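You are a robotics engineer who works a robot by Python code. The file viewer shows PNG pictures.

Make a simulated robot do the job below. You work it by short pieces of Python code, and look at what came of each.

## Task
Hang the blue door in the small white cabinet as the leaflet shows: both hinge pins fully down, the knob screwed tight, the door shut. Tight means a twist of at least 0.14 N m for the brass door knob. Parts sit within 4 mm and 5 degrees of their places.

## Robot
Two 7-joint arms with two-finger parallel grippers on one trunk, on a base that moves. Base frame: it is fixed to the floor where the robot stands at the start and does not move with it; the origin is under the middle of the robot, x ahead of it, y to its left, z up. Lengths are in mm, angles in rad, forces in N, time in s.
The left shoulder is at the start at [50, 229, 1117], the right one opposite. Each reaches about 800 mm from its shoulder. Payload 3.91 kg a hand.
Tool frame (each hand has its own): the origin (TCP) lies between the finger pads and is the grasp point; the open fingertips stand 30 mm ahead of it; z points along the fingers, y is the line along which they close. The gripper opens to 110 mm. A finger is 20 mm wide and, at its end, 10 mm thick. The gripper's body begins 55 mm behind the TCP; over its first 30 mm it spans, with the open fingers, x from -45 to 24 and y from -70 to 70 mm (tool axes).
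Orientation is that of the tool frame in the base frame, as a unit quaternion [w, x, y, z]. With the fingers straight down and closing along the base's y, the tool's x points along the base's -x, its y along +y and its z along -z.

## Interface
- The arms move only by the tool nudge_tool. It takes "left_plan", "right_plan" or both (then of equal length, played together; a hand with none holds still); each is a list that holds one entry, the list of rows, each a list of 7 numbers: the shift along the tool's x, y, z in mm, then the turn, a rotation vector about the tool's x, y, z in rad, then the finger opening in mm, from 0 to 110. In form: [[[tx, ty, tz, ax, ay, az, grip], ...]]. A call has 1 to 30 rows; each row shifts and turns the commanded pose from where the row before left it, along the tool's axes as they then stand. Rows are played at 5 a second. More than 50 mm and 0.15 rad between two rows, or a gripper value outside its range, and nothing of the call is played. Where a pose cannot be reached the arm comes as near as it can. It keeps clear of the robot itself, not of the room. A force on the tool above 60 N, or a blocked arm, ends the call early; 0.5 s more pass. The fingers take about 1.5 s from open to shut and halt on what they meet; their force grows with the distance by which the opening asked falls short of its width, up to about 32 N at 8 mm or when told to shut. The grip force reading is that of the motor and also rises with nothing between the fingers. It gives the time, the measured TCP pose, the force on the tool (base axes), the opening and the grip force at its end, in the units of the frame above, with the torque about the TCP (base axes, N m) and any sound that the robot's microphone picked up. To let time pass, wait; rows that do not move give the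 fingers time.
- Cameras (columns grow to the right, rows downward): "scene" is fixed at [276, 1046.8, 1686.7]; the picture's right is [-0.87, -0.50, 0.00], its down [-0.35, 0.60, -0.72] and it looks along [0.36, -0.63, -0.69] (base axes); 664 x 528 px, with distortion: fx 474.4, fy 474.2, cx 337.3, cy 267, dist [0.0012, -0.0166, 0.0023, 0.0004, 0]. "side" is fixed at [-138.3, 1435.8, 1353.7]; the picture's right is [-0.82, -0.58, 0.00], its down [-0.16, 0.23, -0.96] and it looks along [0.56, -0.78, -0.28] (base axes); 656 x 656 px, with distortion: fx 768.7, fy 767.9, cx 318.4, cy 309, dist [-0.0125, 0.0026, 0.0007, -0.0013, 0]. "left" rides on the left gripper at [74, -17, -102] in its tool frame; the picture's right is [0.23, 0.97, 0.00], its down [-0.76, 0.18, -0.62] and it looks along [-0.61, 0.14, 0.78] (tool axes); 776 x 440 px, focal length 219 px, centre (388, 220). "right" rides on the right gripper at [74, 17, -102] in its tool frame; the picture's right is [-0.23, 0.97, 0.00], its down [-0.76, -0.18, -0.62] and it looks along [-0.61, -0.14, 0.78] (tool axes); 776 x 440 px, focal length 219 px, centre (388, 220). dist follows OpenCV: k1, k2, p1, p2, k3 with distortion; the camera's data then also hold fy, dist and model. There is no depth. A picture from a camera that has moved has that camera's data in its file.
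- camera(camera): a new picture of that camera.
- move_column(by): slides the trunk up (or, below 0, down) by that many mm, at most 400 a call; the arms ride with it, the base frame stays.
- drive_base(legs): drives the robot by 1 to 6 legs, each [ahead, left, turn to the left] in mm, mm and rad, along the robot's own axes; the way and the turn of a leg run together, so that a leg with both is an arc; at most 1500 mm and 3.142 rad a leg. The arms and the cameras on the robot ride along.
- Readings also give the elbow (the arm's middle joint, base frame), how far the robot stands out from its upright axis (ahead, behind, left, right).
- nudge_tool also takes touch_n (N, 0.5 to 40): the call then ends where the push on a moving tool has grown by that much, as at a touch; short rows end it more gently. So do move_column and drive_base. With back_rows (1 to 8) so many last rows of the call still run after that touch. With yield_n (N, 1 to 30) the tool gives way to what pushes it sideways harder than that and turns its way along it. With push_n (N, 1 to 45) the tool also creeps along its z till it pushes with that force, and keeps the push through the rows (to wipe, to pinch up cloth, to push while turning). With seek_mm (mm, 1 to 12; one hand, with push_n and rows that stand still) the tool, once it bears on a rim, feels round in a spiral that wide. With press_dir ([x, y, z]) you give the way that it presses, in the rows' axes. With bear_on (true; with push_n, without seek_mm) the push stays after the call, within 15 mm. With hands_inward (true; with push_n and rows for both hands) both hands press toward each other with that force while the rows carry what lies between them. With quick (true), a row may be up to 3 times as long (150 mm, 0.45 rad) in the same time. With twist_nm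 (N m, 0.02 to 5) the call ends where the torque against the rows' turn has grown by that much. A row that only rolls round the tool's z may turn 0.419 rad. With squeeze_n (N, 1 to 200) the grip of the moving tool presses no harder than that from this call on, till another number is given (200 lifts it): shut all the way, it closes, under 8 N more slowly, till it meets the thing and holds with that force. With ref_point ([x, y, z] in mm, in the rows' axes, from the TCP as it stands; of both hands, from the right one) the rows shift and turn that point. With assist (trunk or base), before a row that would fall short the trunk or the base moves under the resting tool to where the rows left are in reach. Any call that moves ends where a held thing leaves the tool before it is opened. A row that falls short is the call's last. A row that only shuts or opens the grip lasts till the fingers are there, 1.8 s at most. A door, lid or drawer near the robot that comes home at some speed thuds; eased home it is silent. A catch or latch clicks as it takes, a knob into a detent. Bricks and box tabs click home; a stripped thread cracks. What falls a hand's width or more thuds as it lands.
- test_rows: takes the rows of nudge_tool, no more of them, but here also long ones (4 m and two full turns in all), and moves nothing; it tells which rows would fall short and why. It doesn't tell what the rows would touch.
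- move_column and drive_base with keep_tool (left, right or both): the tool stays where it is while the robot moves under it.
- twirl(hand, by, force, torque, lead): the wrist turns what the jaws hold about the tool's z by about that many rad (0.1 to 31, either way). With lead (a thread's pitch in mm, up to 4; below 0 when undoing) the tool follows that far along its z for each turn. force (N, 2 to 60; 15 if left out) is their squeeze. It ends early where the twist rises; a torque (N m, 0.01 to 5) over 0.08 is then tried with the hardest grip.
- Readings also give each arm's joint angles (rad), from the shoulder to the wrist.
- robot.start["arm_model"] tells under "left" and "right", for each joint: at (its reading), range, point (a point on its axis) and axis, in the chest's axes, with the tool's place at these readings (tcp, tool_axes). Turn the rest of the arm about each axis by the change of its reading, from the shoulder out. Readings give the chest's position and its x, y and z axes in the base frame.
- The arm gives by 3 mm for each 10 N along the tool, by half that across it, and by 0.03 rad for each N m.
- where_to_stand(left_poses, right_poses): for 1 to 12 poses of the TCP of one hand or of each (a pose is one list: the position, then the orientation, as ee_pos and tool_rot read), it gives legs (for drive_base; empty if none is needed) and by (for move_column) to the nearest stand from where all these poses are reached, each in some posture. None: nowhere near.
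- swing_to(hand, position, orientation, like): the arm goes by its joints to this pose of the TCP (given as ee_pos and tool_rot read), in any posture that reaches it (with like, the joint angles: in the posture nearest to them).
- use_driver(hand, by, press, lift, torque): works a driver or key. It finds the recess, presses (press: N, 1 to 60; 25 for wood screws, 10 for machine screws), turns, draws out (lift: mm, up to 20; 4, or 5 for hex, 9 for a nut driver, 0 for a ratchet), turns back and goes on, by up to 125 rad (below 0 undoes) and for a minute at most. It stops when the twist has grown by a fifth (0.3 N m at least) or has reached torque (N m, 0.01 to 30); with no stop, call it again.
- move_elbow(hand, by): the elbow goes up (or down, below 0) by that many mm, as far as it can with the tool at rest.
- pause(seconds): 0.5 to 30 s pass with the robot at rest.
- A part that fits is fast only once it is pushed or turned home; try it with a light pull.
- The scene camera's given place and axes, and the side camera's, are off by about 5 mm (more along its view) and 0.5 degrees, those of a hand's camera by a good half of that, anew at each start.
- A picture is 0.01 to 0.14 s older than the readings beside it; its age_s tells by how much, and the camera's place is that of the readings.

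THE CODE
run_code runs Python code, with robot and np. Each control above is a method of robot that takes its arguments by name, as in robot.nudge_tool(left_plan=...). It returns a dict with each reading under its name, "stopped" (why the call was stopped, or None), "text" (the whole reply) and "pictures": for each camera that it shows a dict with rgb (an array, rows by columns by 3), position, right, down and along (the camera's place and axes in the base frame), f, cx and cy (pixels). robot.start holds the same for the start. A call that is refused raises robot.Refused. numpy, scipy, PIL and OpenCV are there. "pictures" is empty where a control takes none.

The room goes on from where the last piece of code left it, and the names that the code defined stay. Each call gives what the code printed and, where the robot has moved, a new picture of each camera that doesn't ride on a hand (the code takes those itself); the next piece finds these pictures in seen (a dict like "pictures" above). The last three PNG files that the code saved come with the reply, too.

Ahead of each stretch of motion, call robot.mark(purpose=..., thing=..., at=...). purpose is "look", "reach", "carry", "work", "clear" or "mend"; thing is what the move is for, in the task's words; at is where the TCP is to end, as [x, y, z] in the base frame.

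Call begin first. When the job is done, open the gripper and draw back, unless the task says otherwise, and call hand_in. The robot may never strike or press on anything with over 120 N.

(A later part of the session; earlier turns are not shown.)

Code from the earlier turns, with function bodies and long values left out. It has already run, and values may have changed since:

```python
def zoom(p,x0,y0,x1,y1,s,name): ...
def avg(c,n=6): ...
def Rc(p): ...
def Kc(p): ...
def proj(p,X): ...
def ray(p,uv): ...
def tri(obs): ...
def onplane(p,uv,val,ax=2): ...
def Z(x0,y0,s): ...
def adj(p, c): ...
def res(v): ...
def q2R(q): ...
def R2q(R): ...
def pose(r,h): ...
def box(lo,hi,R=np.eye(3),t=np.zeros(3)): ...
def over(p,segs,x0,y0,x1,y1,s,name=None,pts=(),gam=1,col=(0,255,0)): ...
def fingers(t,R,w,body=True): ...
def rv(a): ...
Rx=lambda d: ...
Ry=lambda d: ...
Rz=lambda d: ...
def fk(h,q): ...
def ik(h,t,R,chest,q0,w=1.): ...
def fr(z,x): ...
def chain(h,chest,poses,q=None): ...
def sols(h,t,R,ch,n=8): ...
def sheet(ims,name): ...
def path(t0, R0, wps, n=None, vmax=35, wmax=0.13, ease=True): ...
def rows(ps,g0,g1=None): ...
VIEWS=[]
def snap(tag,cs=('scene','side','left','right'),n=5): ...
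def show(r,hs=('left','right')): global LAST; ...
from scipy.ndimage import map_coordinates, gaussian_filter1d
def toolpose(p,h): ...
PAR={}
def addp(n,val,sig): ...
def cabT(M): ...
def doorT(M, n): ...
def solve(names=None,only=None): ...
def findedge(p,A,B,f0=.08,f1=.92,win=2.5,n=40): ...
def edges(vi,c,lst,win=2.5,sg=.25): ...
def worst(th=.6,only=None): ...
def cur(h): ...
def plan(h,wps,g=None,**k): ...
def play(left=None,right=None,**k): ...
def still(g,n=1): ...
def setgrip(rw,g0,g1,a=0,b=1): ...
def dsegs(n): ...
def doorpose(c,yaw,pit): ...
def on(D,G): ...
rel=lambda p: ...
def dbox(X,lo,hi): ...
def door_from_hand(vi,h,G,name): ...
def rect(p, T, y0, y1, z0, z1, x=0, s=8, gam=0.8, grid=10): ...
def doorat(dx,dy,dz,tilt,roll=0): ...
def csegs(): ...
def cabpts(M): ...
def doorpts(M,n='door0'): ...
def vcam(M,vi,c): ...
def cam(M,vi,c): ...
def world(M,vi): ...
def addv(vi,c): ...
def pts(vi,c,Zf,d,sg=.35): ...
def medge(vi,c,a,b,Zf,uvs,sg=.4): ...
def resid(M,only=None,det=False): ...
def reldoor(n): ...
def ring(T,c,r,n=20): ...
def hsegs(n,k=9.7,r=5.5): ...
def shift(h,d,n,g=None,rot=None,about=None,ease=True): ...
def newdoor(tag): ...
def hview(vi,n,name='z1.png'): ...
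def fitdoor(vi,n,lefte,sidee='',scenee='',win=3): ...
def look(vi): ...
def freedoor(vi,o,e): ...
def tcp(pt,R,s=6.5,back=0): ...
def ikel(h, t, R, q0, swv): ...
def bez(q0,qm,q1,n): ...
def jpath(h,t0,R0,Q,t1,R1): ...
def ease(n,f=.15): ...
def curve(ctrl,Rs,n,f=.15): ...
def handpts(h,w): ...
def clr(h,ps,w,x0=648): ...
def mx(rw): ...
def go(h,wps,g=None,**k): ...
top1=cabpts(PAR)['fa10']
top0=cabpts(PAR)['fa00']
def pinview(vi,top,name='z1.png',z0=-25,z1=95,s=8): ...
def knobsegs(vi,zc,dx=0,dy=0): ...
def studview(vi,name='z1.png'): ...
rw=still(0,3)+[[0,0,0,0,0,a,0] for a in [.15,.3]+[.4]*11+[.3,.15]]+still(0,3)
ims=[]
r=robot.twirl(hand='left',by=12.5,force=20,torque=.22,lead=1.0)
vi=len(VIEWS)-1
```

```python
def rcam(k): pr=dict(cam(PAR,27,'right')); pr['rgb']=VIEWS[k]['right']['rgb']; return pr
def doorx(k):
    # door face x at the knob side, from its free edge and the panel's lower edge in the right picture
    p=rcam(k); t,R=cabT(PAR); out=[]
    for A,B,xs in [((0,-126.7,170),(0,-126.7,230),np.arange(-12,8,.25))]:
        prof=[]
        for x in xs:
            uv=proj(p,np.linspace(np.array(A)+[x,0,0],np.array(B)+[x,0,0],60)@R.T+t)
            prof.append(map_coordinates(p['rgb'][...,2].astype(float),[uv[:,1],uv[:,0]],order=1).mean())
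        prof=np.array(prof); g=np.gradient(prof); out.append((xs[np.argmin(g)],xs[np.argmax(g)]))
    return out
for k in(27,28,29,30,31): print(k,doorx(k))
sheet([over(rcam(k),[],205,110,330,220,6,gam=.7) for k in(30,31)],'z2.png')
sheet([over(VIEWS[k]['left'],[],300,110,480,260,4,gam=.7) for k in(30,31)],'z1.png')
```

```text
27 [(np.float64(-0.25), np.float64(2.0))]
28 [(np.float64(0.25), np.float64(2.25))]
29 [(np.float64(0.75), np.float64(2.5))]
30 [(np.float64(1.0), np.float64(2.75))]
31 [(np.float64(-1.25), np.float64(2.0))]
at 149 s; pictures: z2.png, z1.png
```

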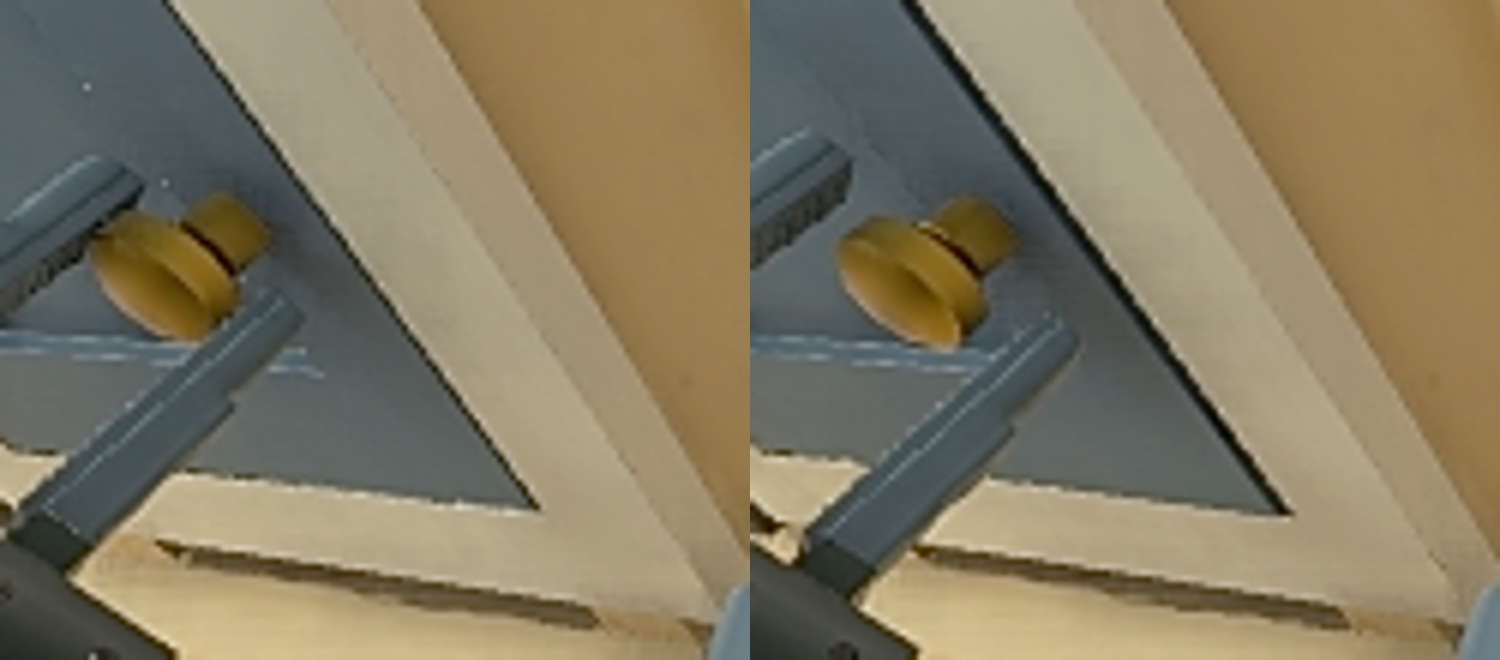

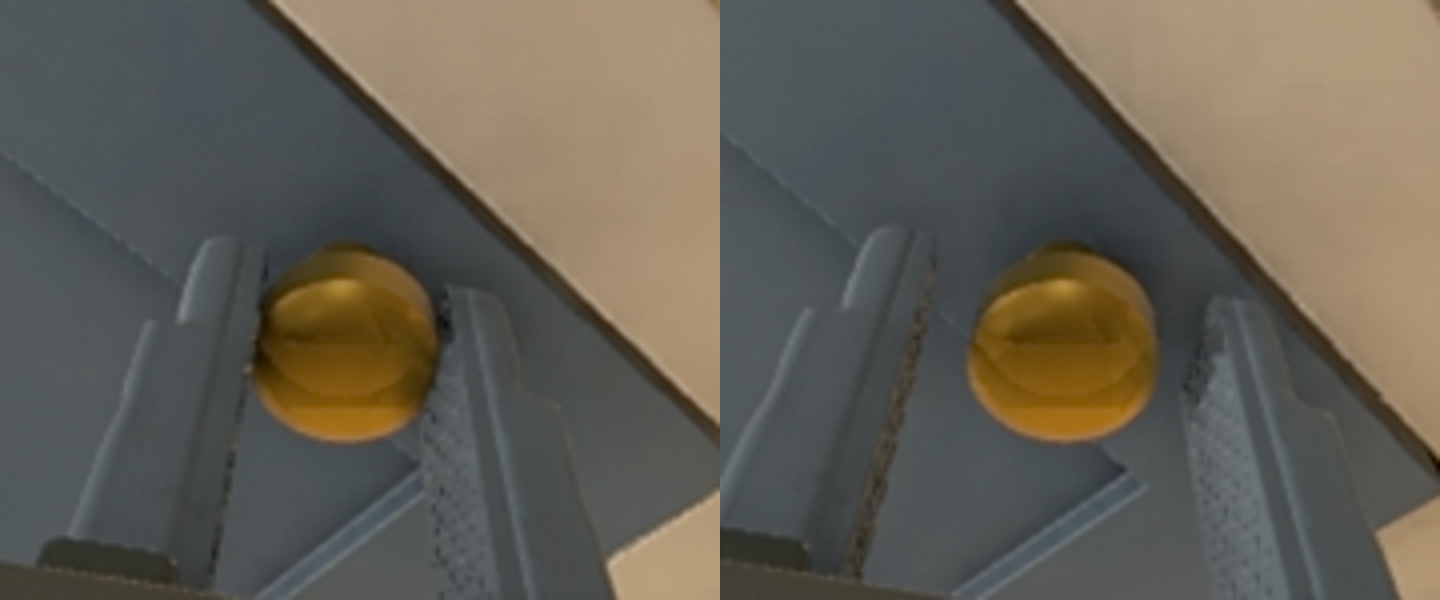

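```python
r=robot.twirl(hand='left',by=31,force=20,torque=.22,lead=1.0); show(r,['left']); print(cur('left')[0])
v=snap('twirl2'); vi=len(VIEWS)-1; print(vi,doorx(vi)); addv(vi,'left')
studview(vi)
sheet([over(rcam(k),[],205,110,330,220,6,gam=.7) for k in(31,vi)],'z2.png')
```

```text
t 178.3 stopped the twist at the wrist rose to the torque asked for base [41.9, -56.2, -0.003] chest [42.5, -53.6, 1115.7]
  left [602.8, 54.6, 916.4] [-0.321, 0.633, -0.306, 0.634] F [0.1, -0.2, -0.9] M [0.01, 0.01, -0.02] w 44.9 0.2 q [1.215, 0.576, -1.819, 1.861, -0.49, -1.428, -2.164] el [346.4, 323.4, 1017.9]
  > fingers rolled: 9.931
  > strokes: 5
  > stopped: the twist at the wrist rose to the torque asked for
[602.47  53.87 918.31]
32 [(np.float64(-0.75), np.float64(2.25))]
up is [0.   0.34 0.94]
up is [-0.   -0.3   0.95]
up is [-0.   -0.61  0.79]
up is [0.   0.74 0.67]
at 178 s; pictures: scene, side, z1.png, z2.png
```

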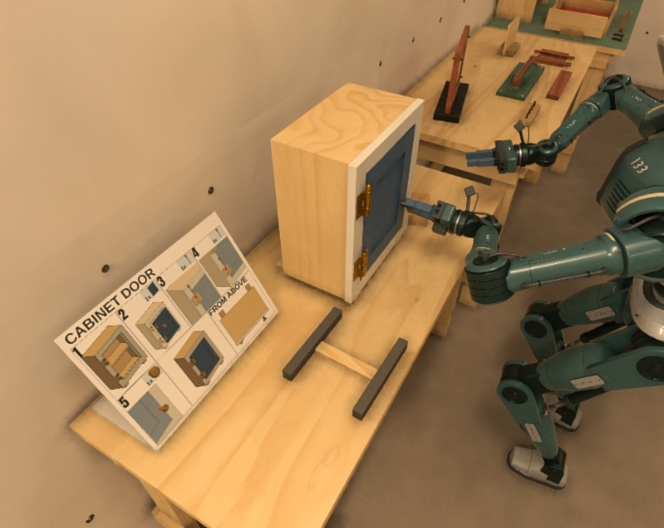

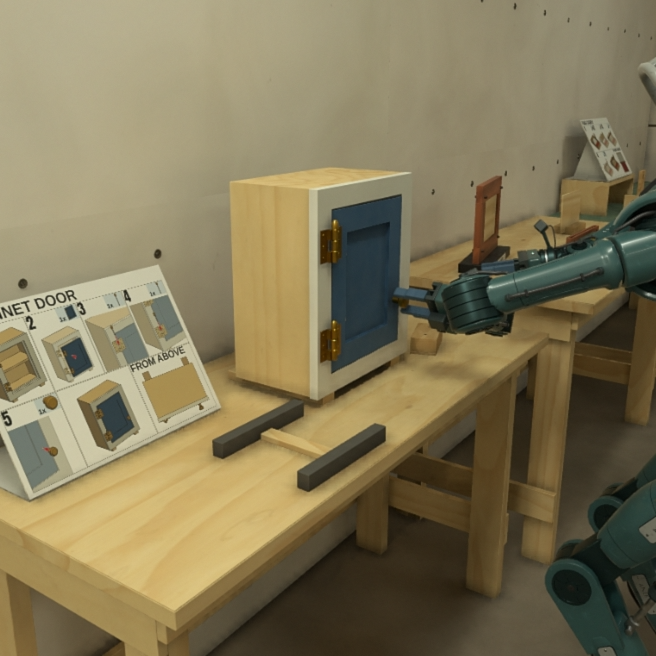

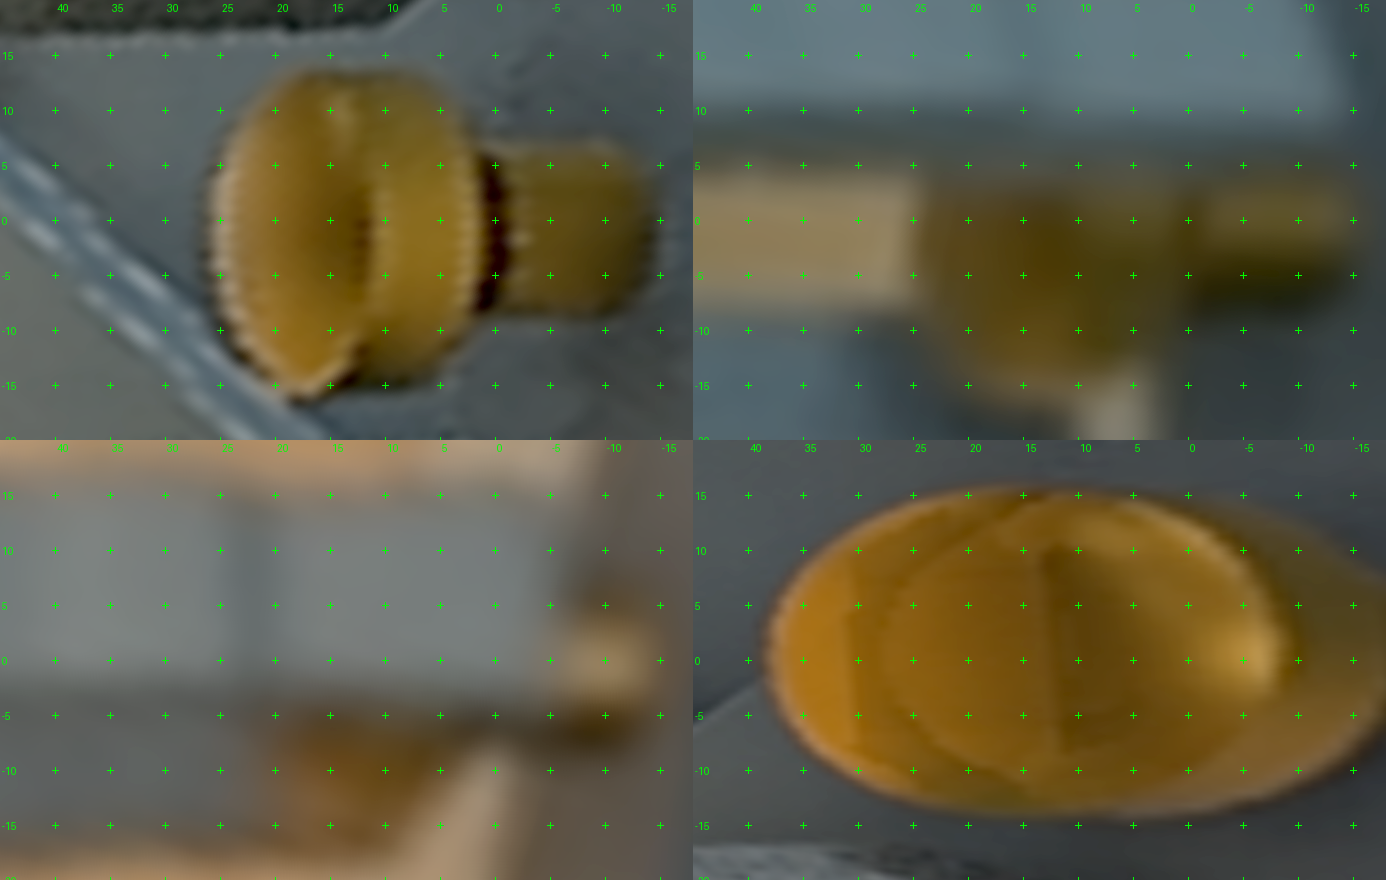

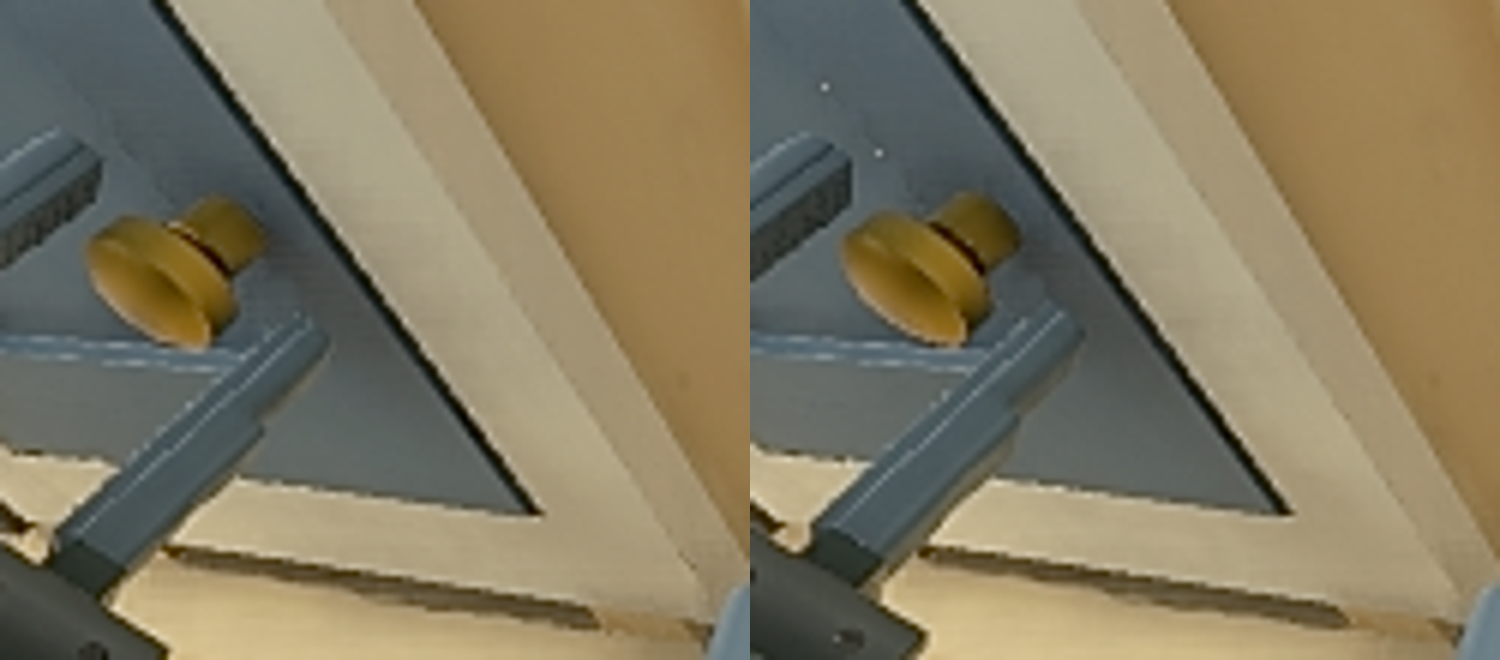

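```python
t,R=cur('left'); d=R.T@np.array([0,-1.1,.5])
robot.mark(purpose='work',thing='blue door (shut it by the knob)',at=[605,53,919])
r=play(left=[[*map(float,d),0,0,0,38]]+still(0,3))
r=play(left=[[0,0,.8,0,0,.0025,0]]*4+still(0,5))
v=snap('shut'); vi=len(VIEWS)-1; print(vi,doorx(vi)); addv(vi,'left')
```

```text
t 179.4 stopped None base [41.9, -56.2, -0.001] chest [42.6, -53.5, 1115.7]
  left [604.1, 54.0, 919.1] [-0.322, 0.633, -0.305, 0.634] F [0.2, 0.3, 0.0] M [-0.01, 0.0, 0.04] w 28.7 31.9 q [1.215, 0.572, -1.817, 1.861, -0.49, -1.431, -2.169] el [351.1, 323.8, 1015.8]
  > left joints allow a turn about the tool's z of: [1.396, -5.585]
  cam-tcp left [601.41  52.75 918.49]
t 181.3 stopped None base [41.9, -56.2, -0.003] chest [42.3, -53.5, 1115.7]
  left [606.3, 53.0, 917.5] [-0.321, 0.633, -0.307, 0.634] F [-2.4, 2.7, -0.3] M [-0.11, -0.12, 0.16] w 28.7 31.8 q [1.216, 0.569, -1.815, 1.852, -0.489, -1.426, -2.168] el [351.1, 323.8, 1015.8]
  > left joints allow a turn about the tool's z of: [1.396, -5.585]
  cam-tcp left [603.69  52.81 919.05]
33 [(np.float64(1.0), np.float64(2.75))]
at 181 s; pictures: scene, side
```

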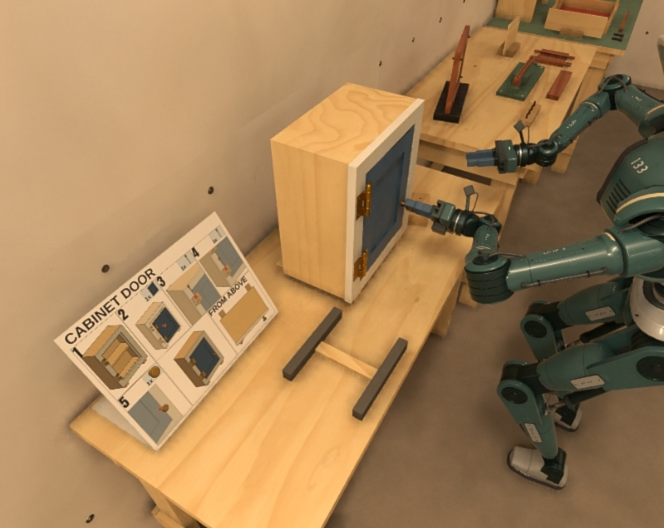

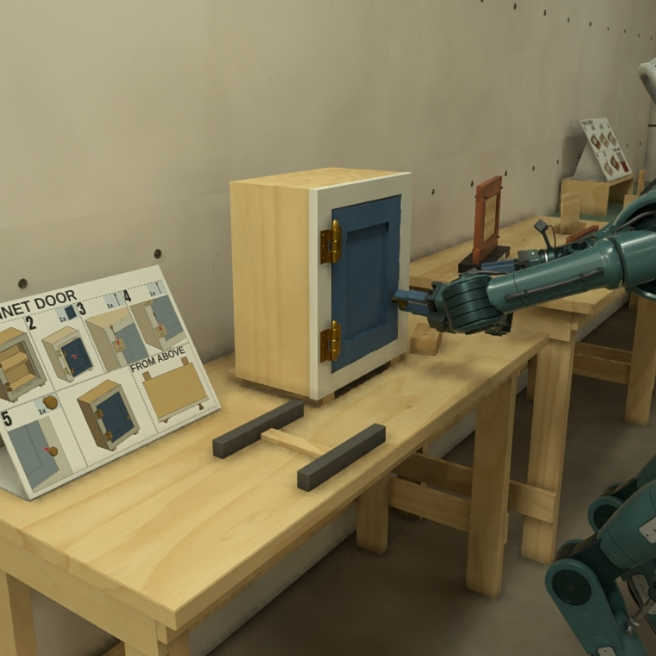

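```python
r=play(left=[[0,0,0,0,0,.0033,0]]*3+still(0,5))
```

```text
t 183.0 stopped None base [41.9, -56.2, -0.003] chest [42.3, -53.4, 1115.7]
  left [606.4, 53.0, 917.6] [-0.324, 0.633, -0.308, 0.632] F [-2.6, 2.0, -0.1] M [-0.24, -0.22, 0.04] w 28.7 31.6 q [1.218, 0.567, -1.815, 1.852, -0.483, -1.428, -2.176] el [349.3, 323.6, 1019.0]
  > left joints allow a turn about the tool's z of: [1.396, -5.585]
  cam-tcp left [604.35  52.46 918.44]
at 183 s; pictures: scene, side
```

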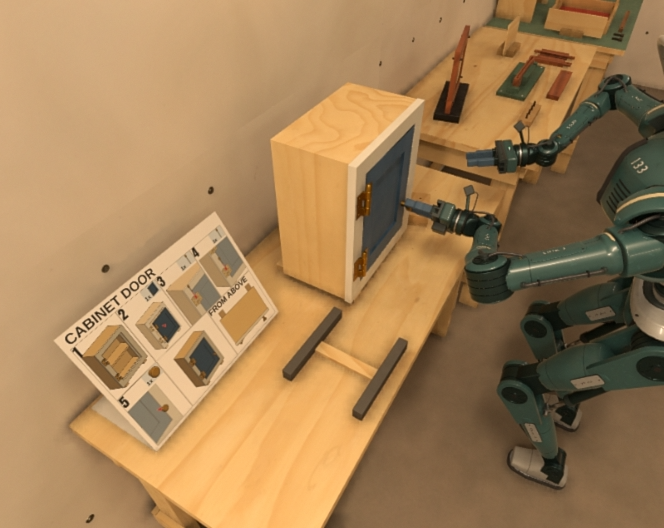

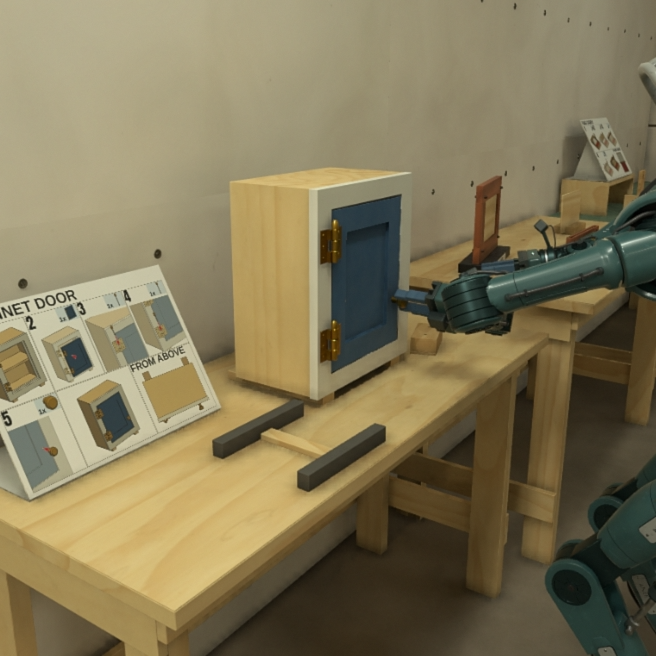

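```python
robot.mark(purpose='clear',thing='brass door knob',at=[510,53,919])
r=play(left=still(60,1))
t,R=cur('left'); rw=rows(path(t,R,[(t-95*R[:,2],R)],n=8),60)
tx=robot.test_rows(left_plan=[rw])['text']; print(tx)
r=play(left=rw)
v=snap('done',n=8); vi=len(VIEWS)-1; print(vi,doorx(vi)); addv(vi,'left')
sheet([over(cam(PAR,vi,'side'),[],300,160,450,410,4.5,gam=.7),over(rcam(vi),[],125,20,335,230,4,gam=.7)],'z1.png')
over(cam(PAR,vi,'left'),[],0,0,776,330,2,'z2.png',gam=.7)
studview(vi,'z3.png')
```

```text
t 183.8 stopped None base [42.0, -56.3, -0.003] chest [42.6, -53.7, 1115.7]
  left [607.0, 53.6, 919.1] [-0.325, 0.633, -0.311, 0.63] F [-0.5, -0.2, 0.4] M [0.0, 0.01, -0.01] w 59.5 0.0 q [1.222, 0.567, -1.815, 1.85, -0.476, -1.424, -2.185] el [349.5, 323.3, 1018.6]
  > left joints allow a turn about the tool's z of: [1.396, -5.585]
  cam-tcp left [604.6   52.46 919.23]
every row is in reach
t 185.8 stopped None base [41.9, -56.2, -0.003] chest [42.5, -53.6, 1115.7]
  left [511.4, 51.8, 917.6] [-0.325, 0.633, -0.311, 0.63] F [0.7, -0.6, 0.3] M [-0.02, -0.01, 0.0] w 59.5 0.2 q [1.147, 0.611, -1.888, 2.14, -0.588, -1.689, -2.253] el [334.5, 335.1, 1002.1]
  > left joints allow a turn about the tool's z of: [1.396, -6.109]
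  cam-tcp left [508.88  50.2  917.12]
34 [(np.float64(0.75), np.float64(2.5))]
up is [0.   0.34 0.94]
up is [-0.   -0.3   0.95]
up is [-0.   -0.61  0.79]
up is [0.   0.7  0.72]
at 186 s; pictures: scene, side, z1.png, z2.png, z3.png
```

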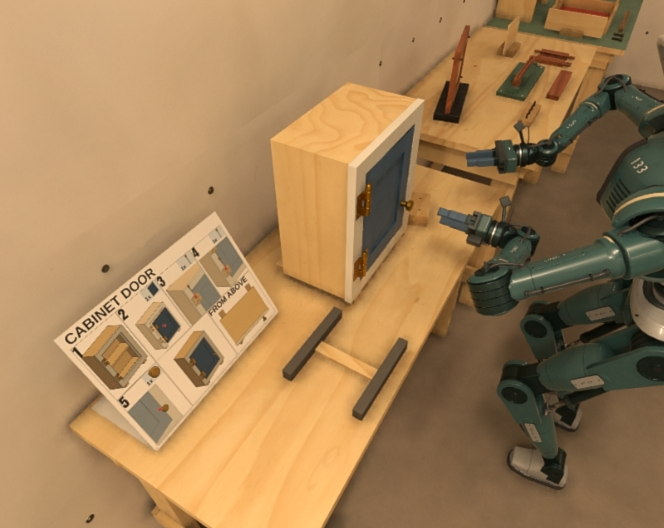

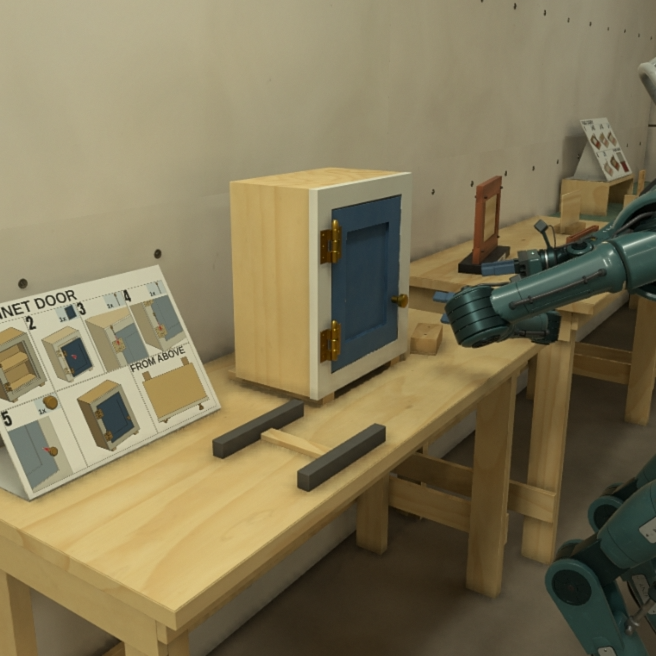

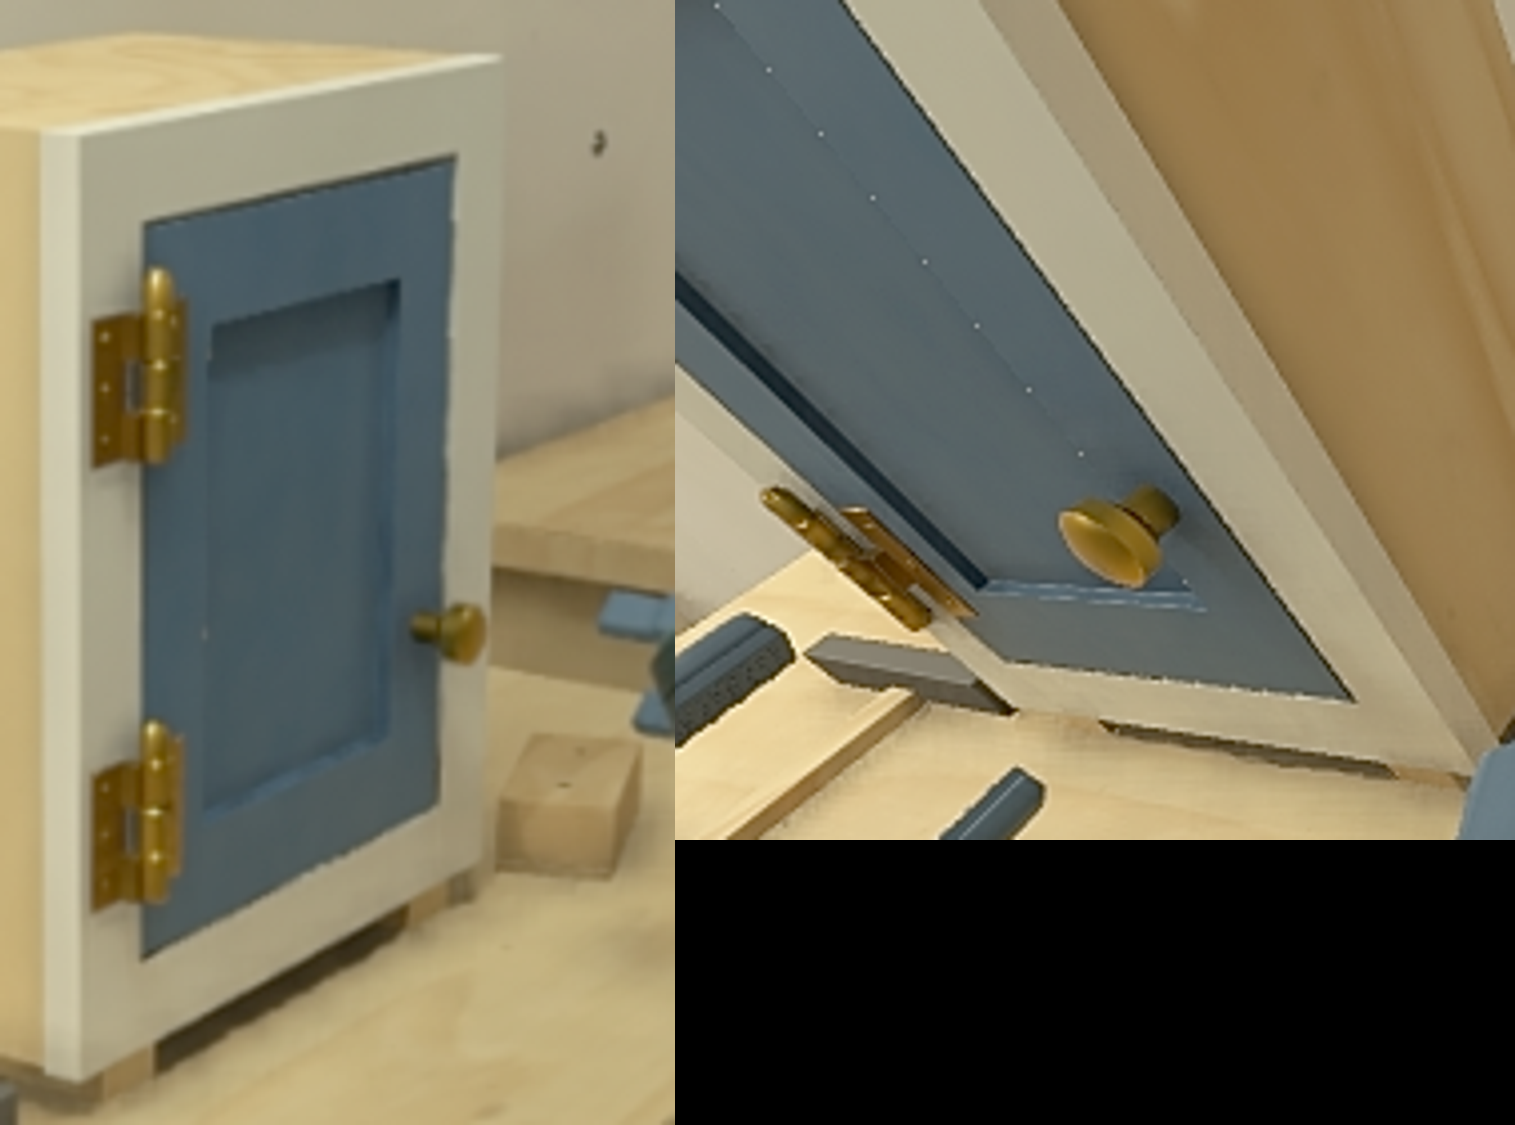

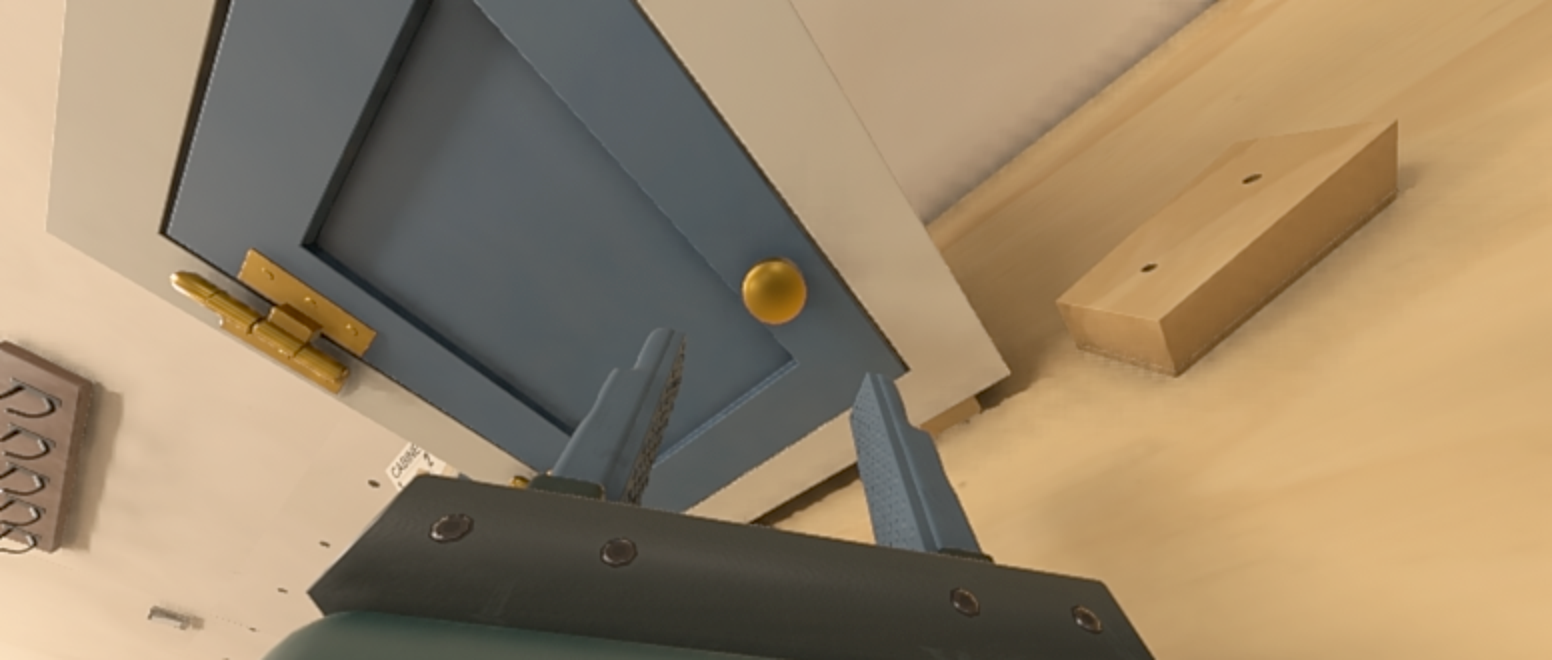

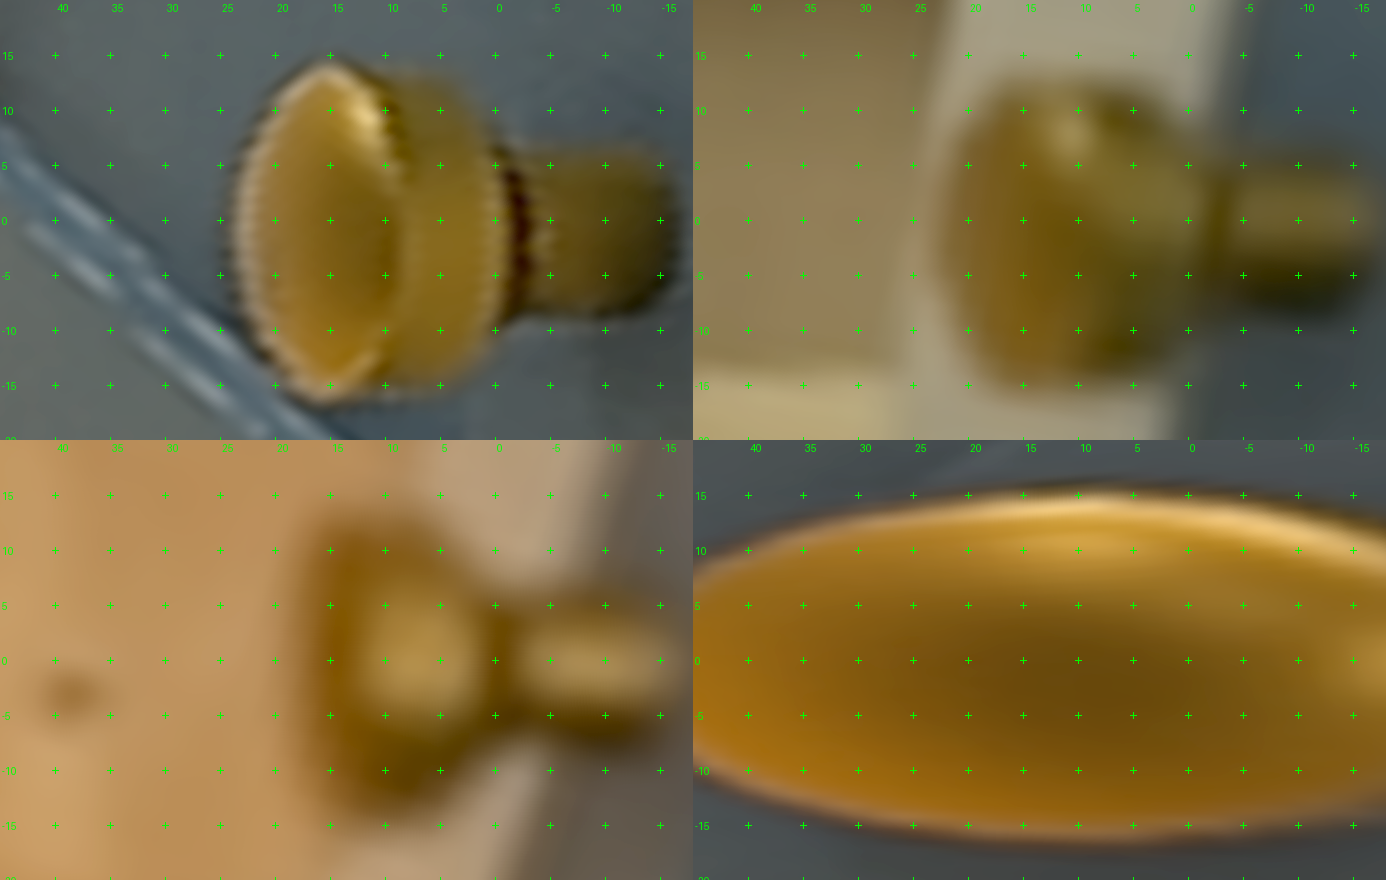

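```python
ims=[]
for k,top in((20,top1),(34,top1),(27,top0),(34,top0)):
    ims.append(rect(cam(PAR,k,'side'),(top,Rz(-55.8)),-18,18,-66,26,0,8,.8,10))
sheet(ims,'z1.png')
```

```text
at 186 s; pictures: z1.png
```

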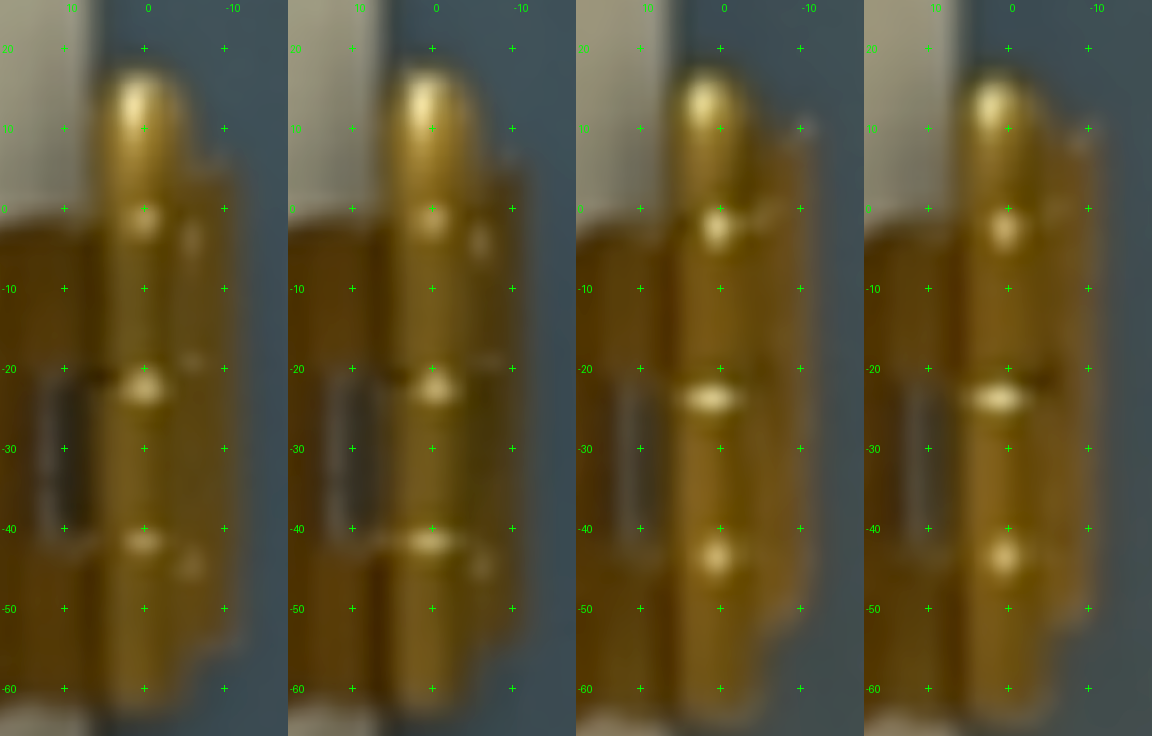

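Request:
hand_in()

```text
Handed in.
```

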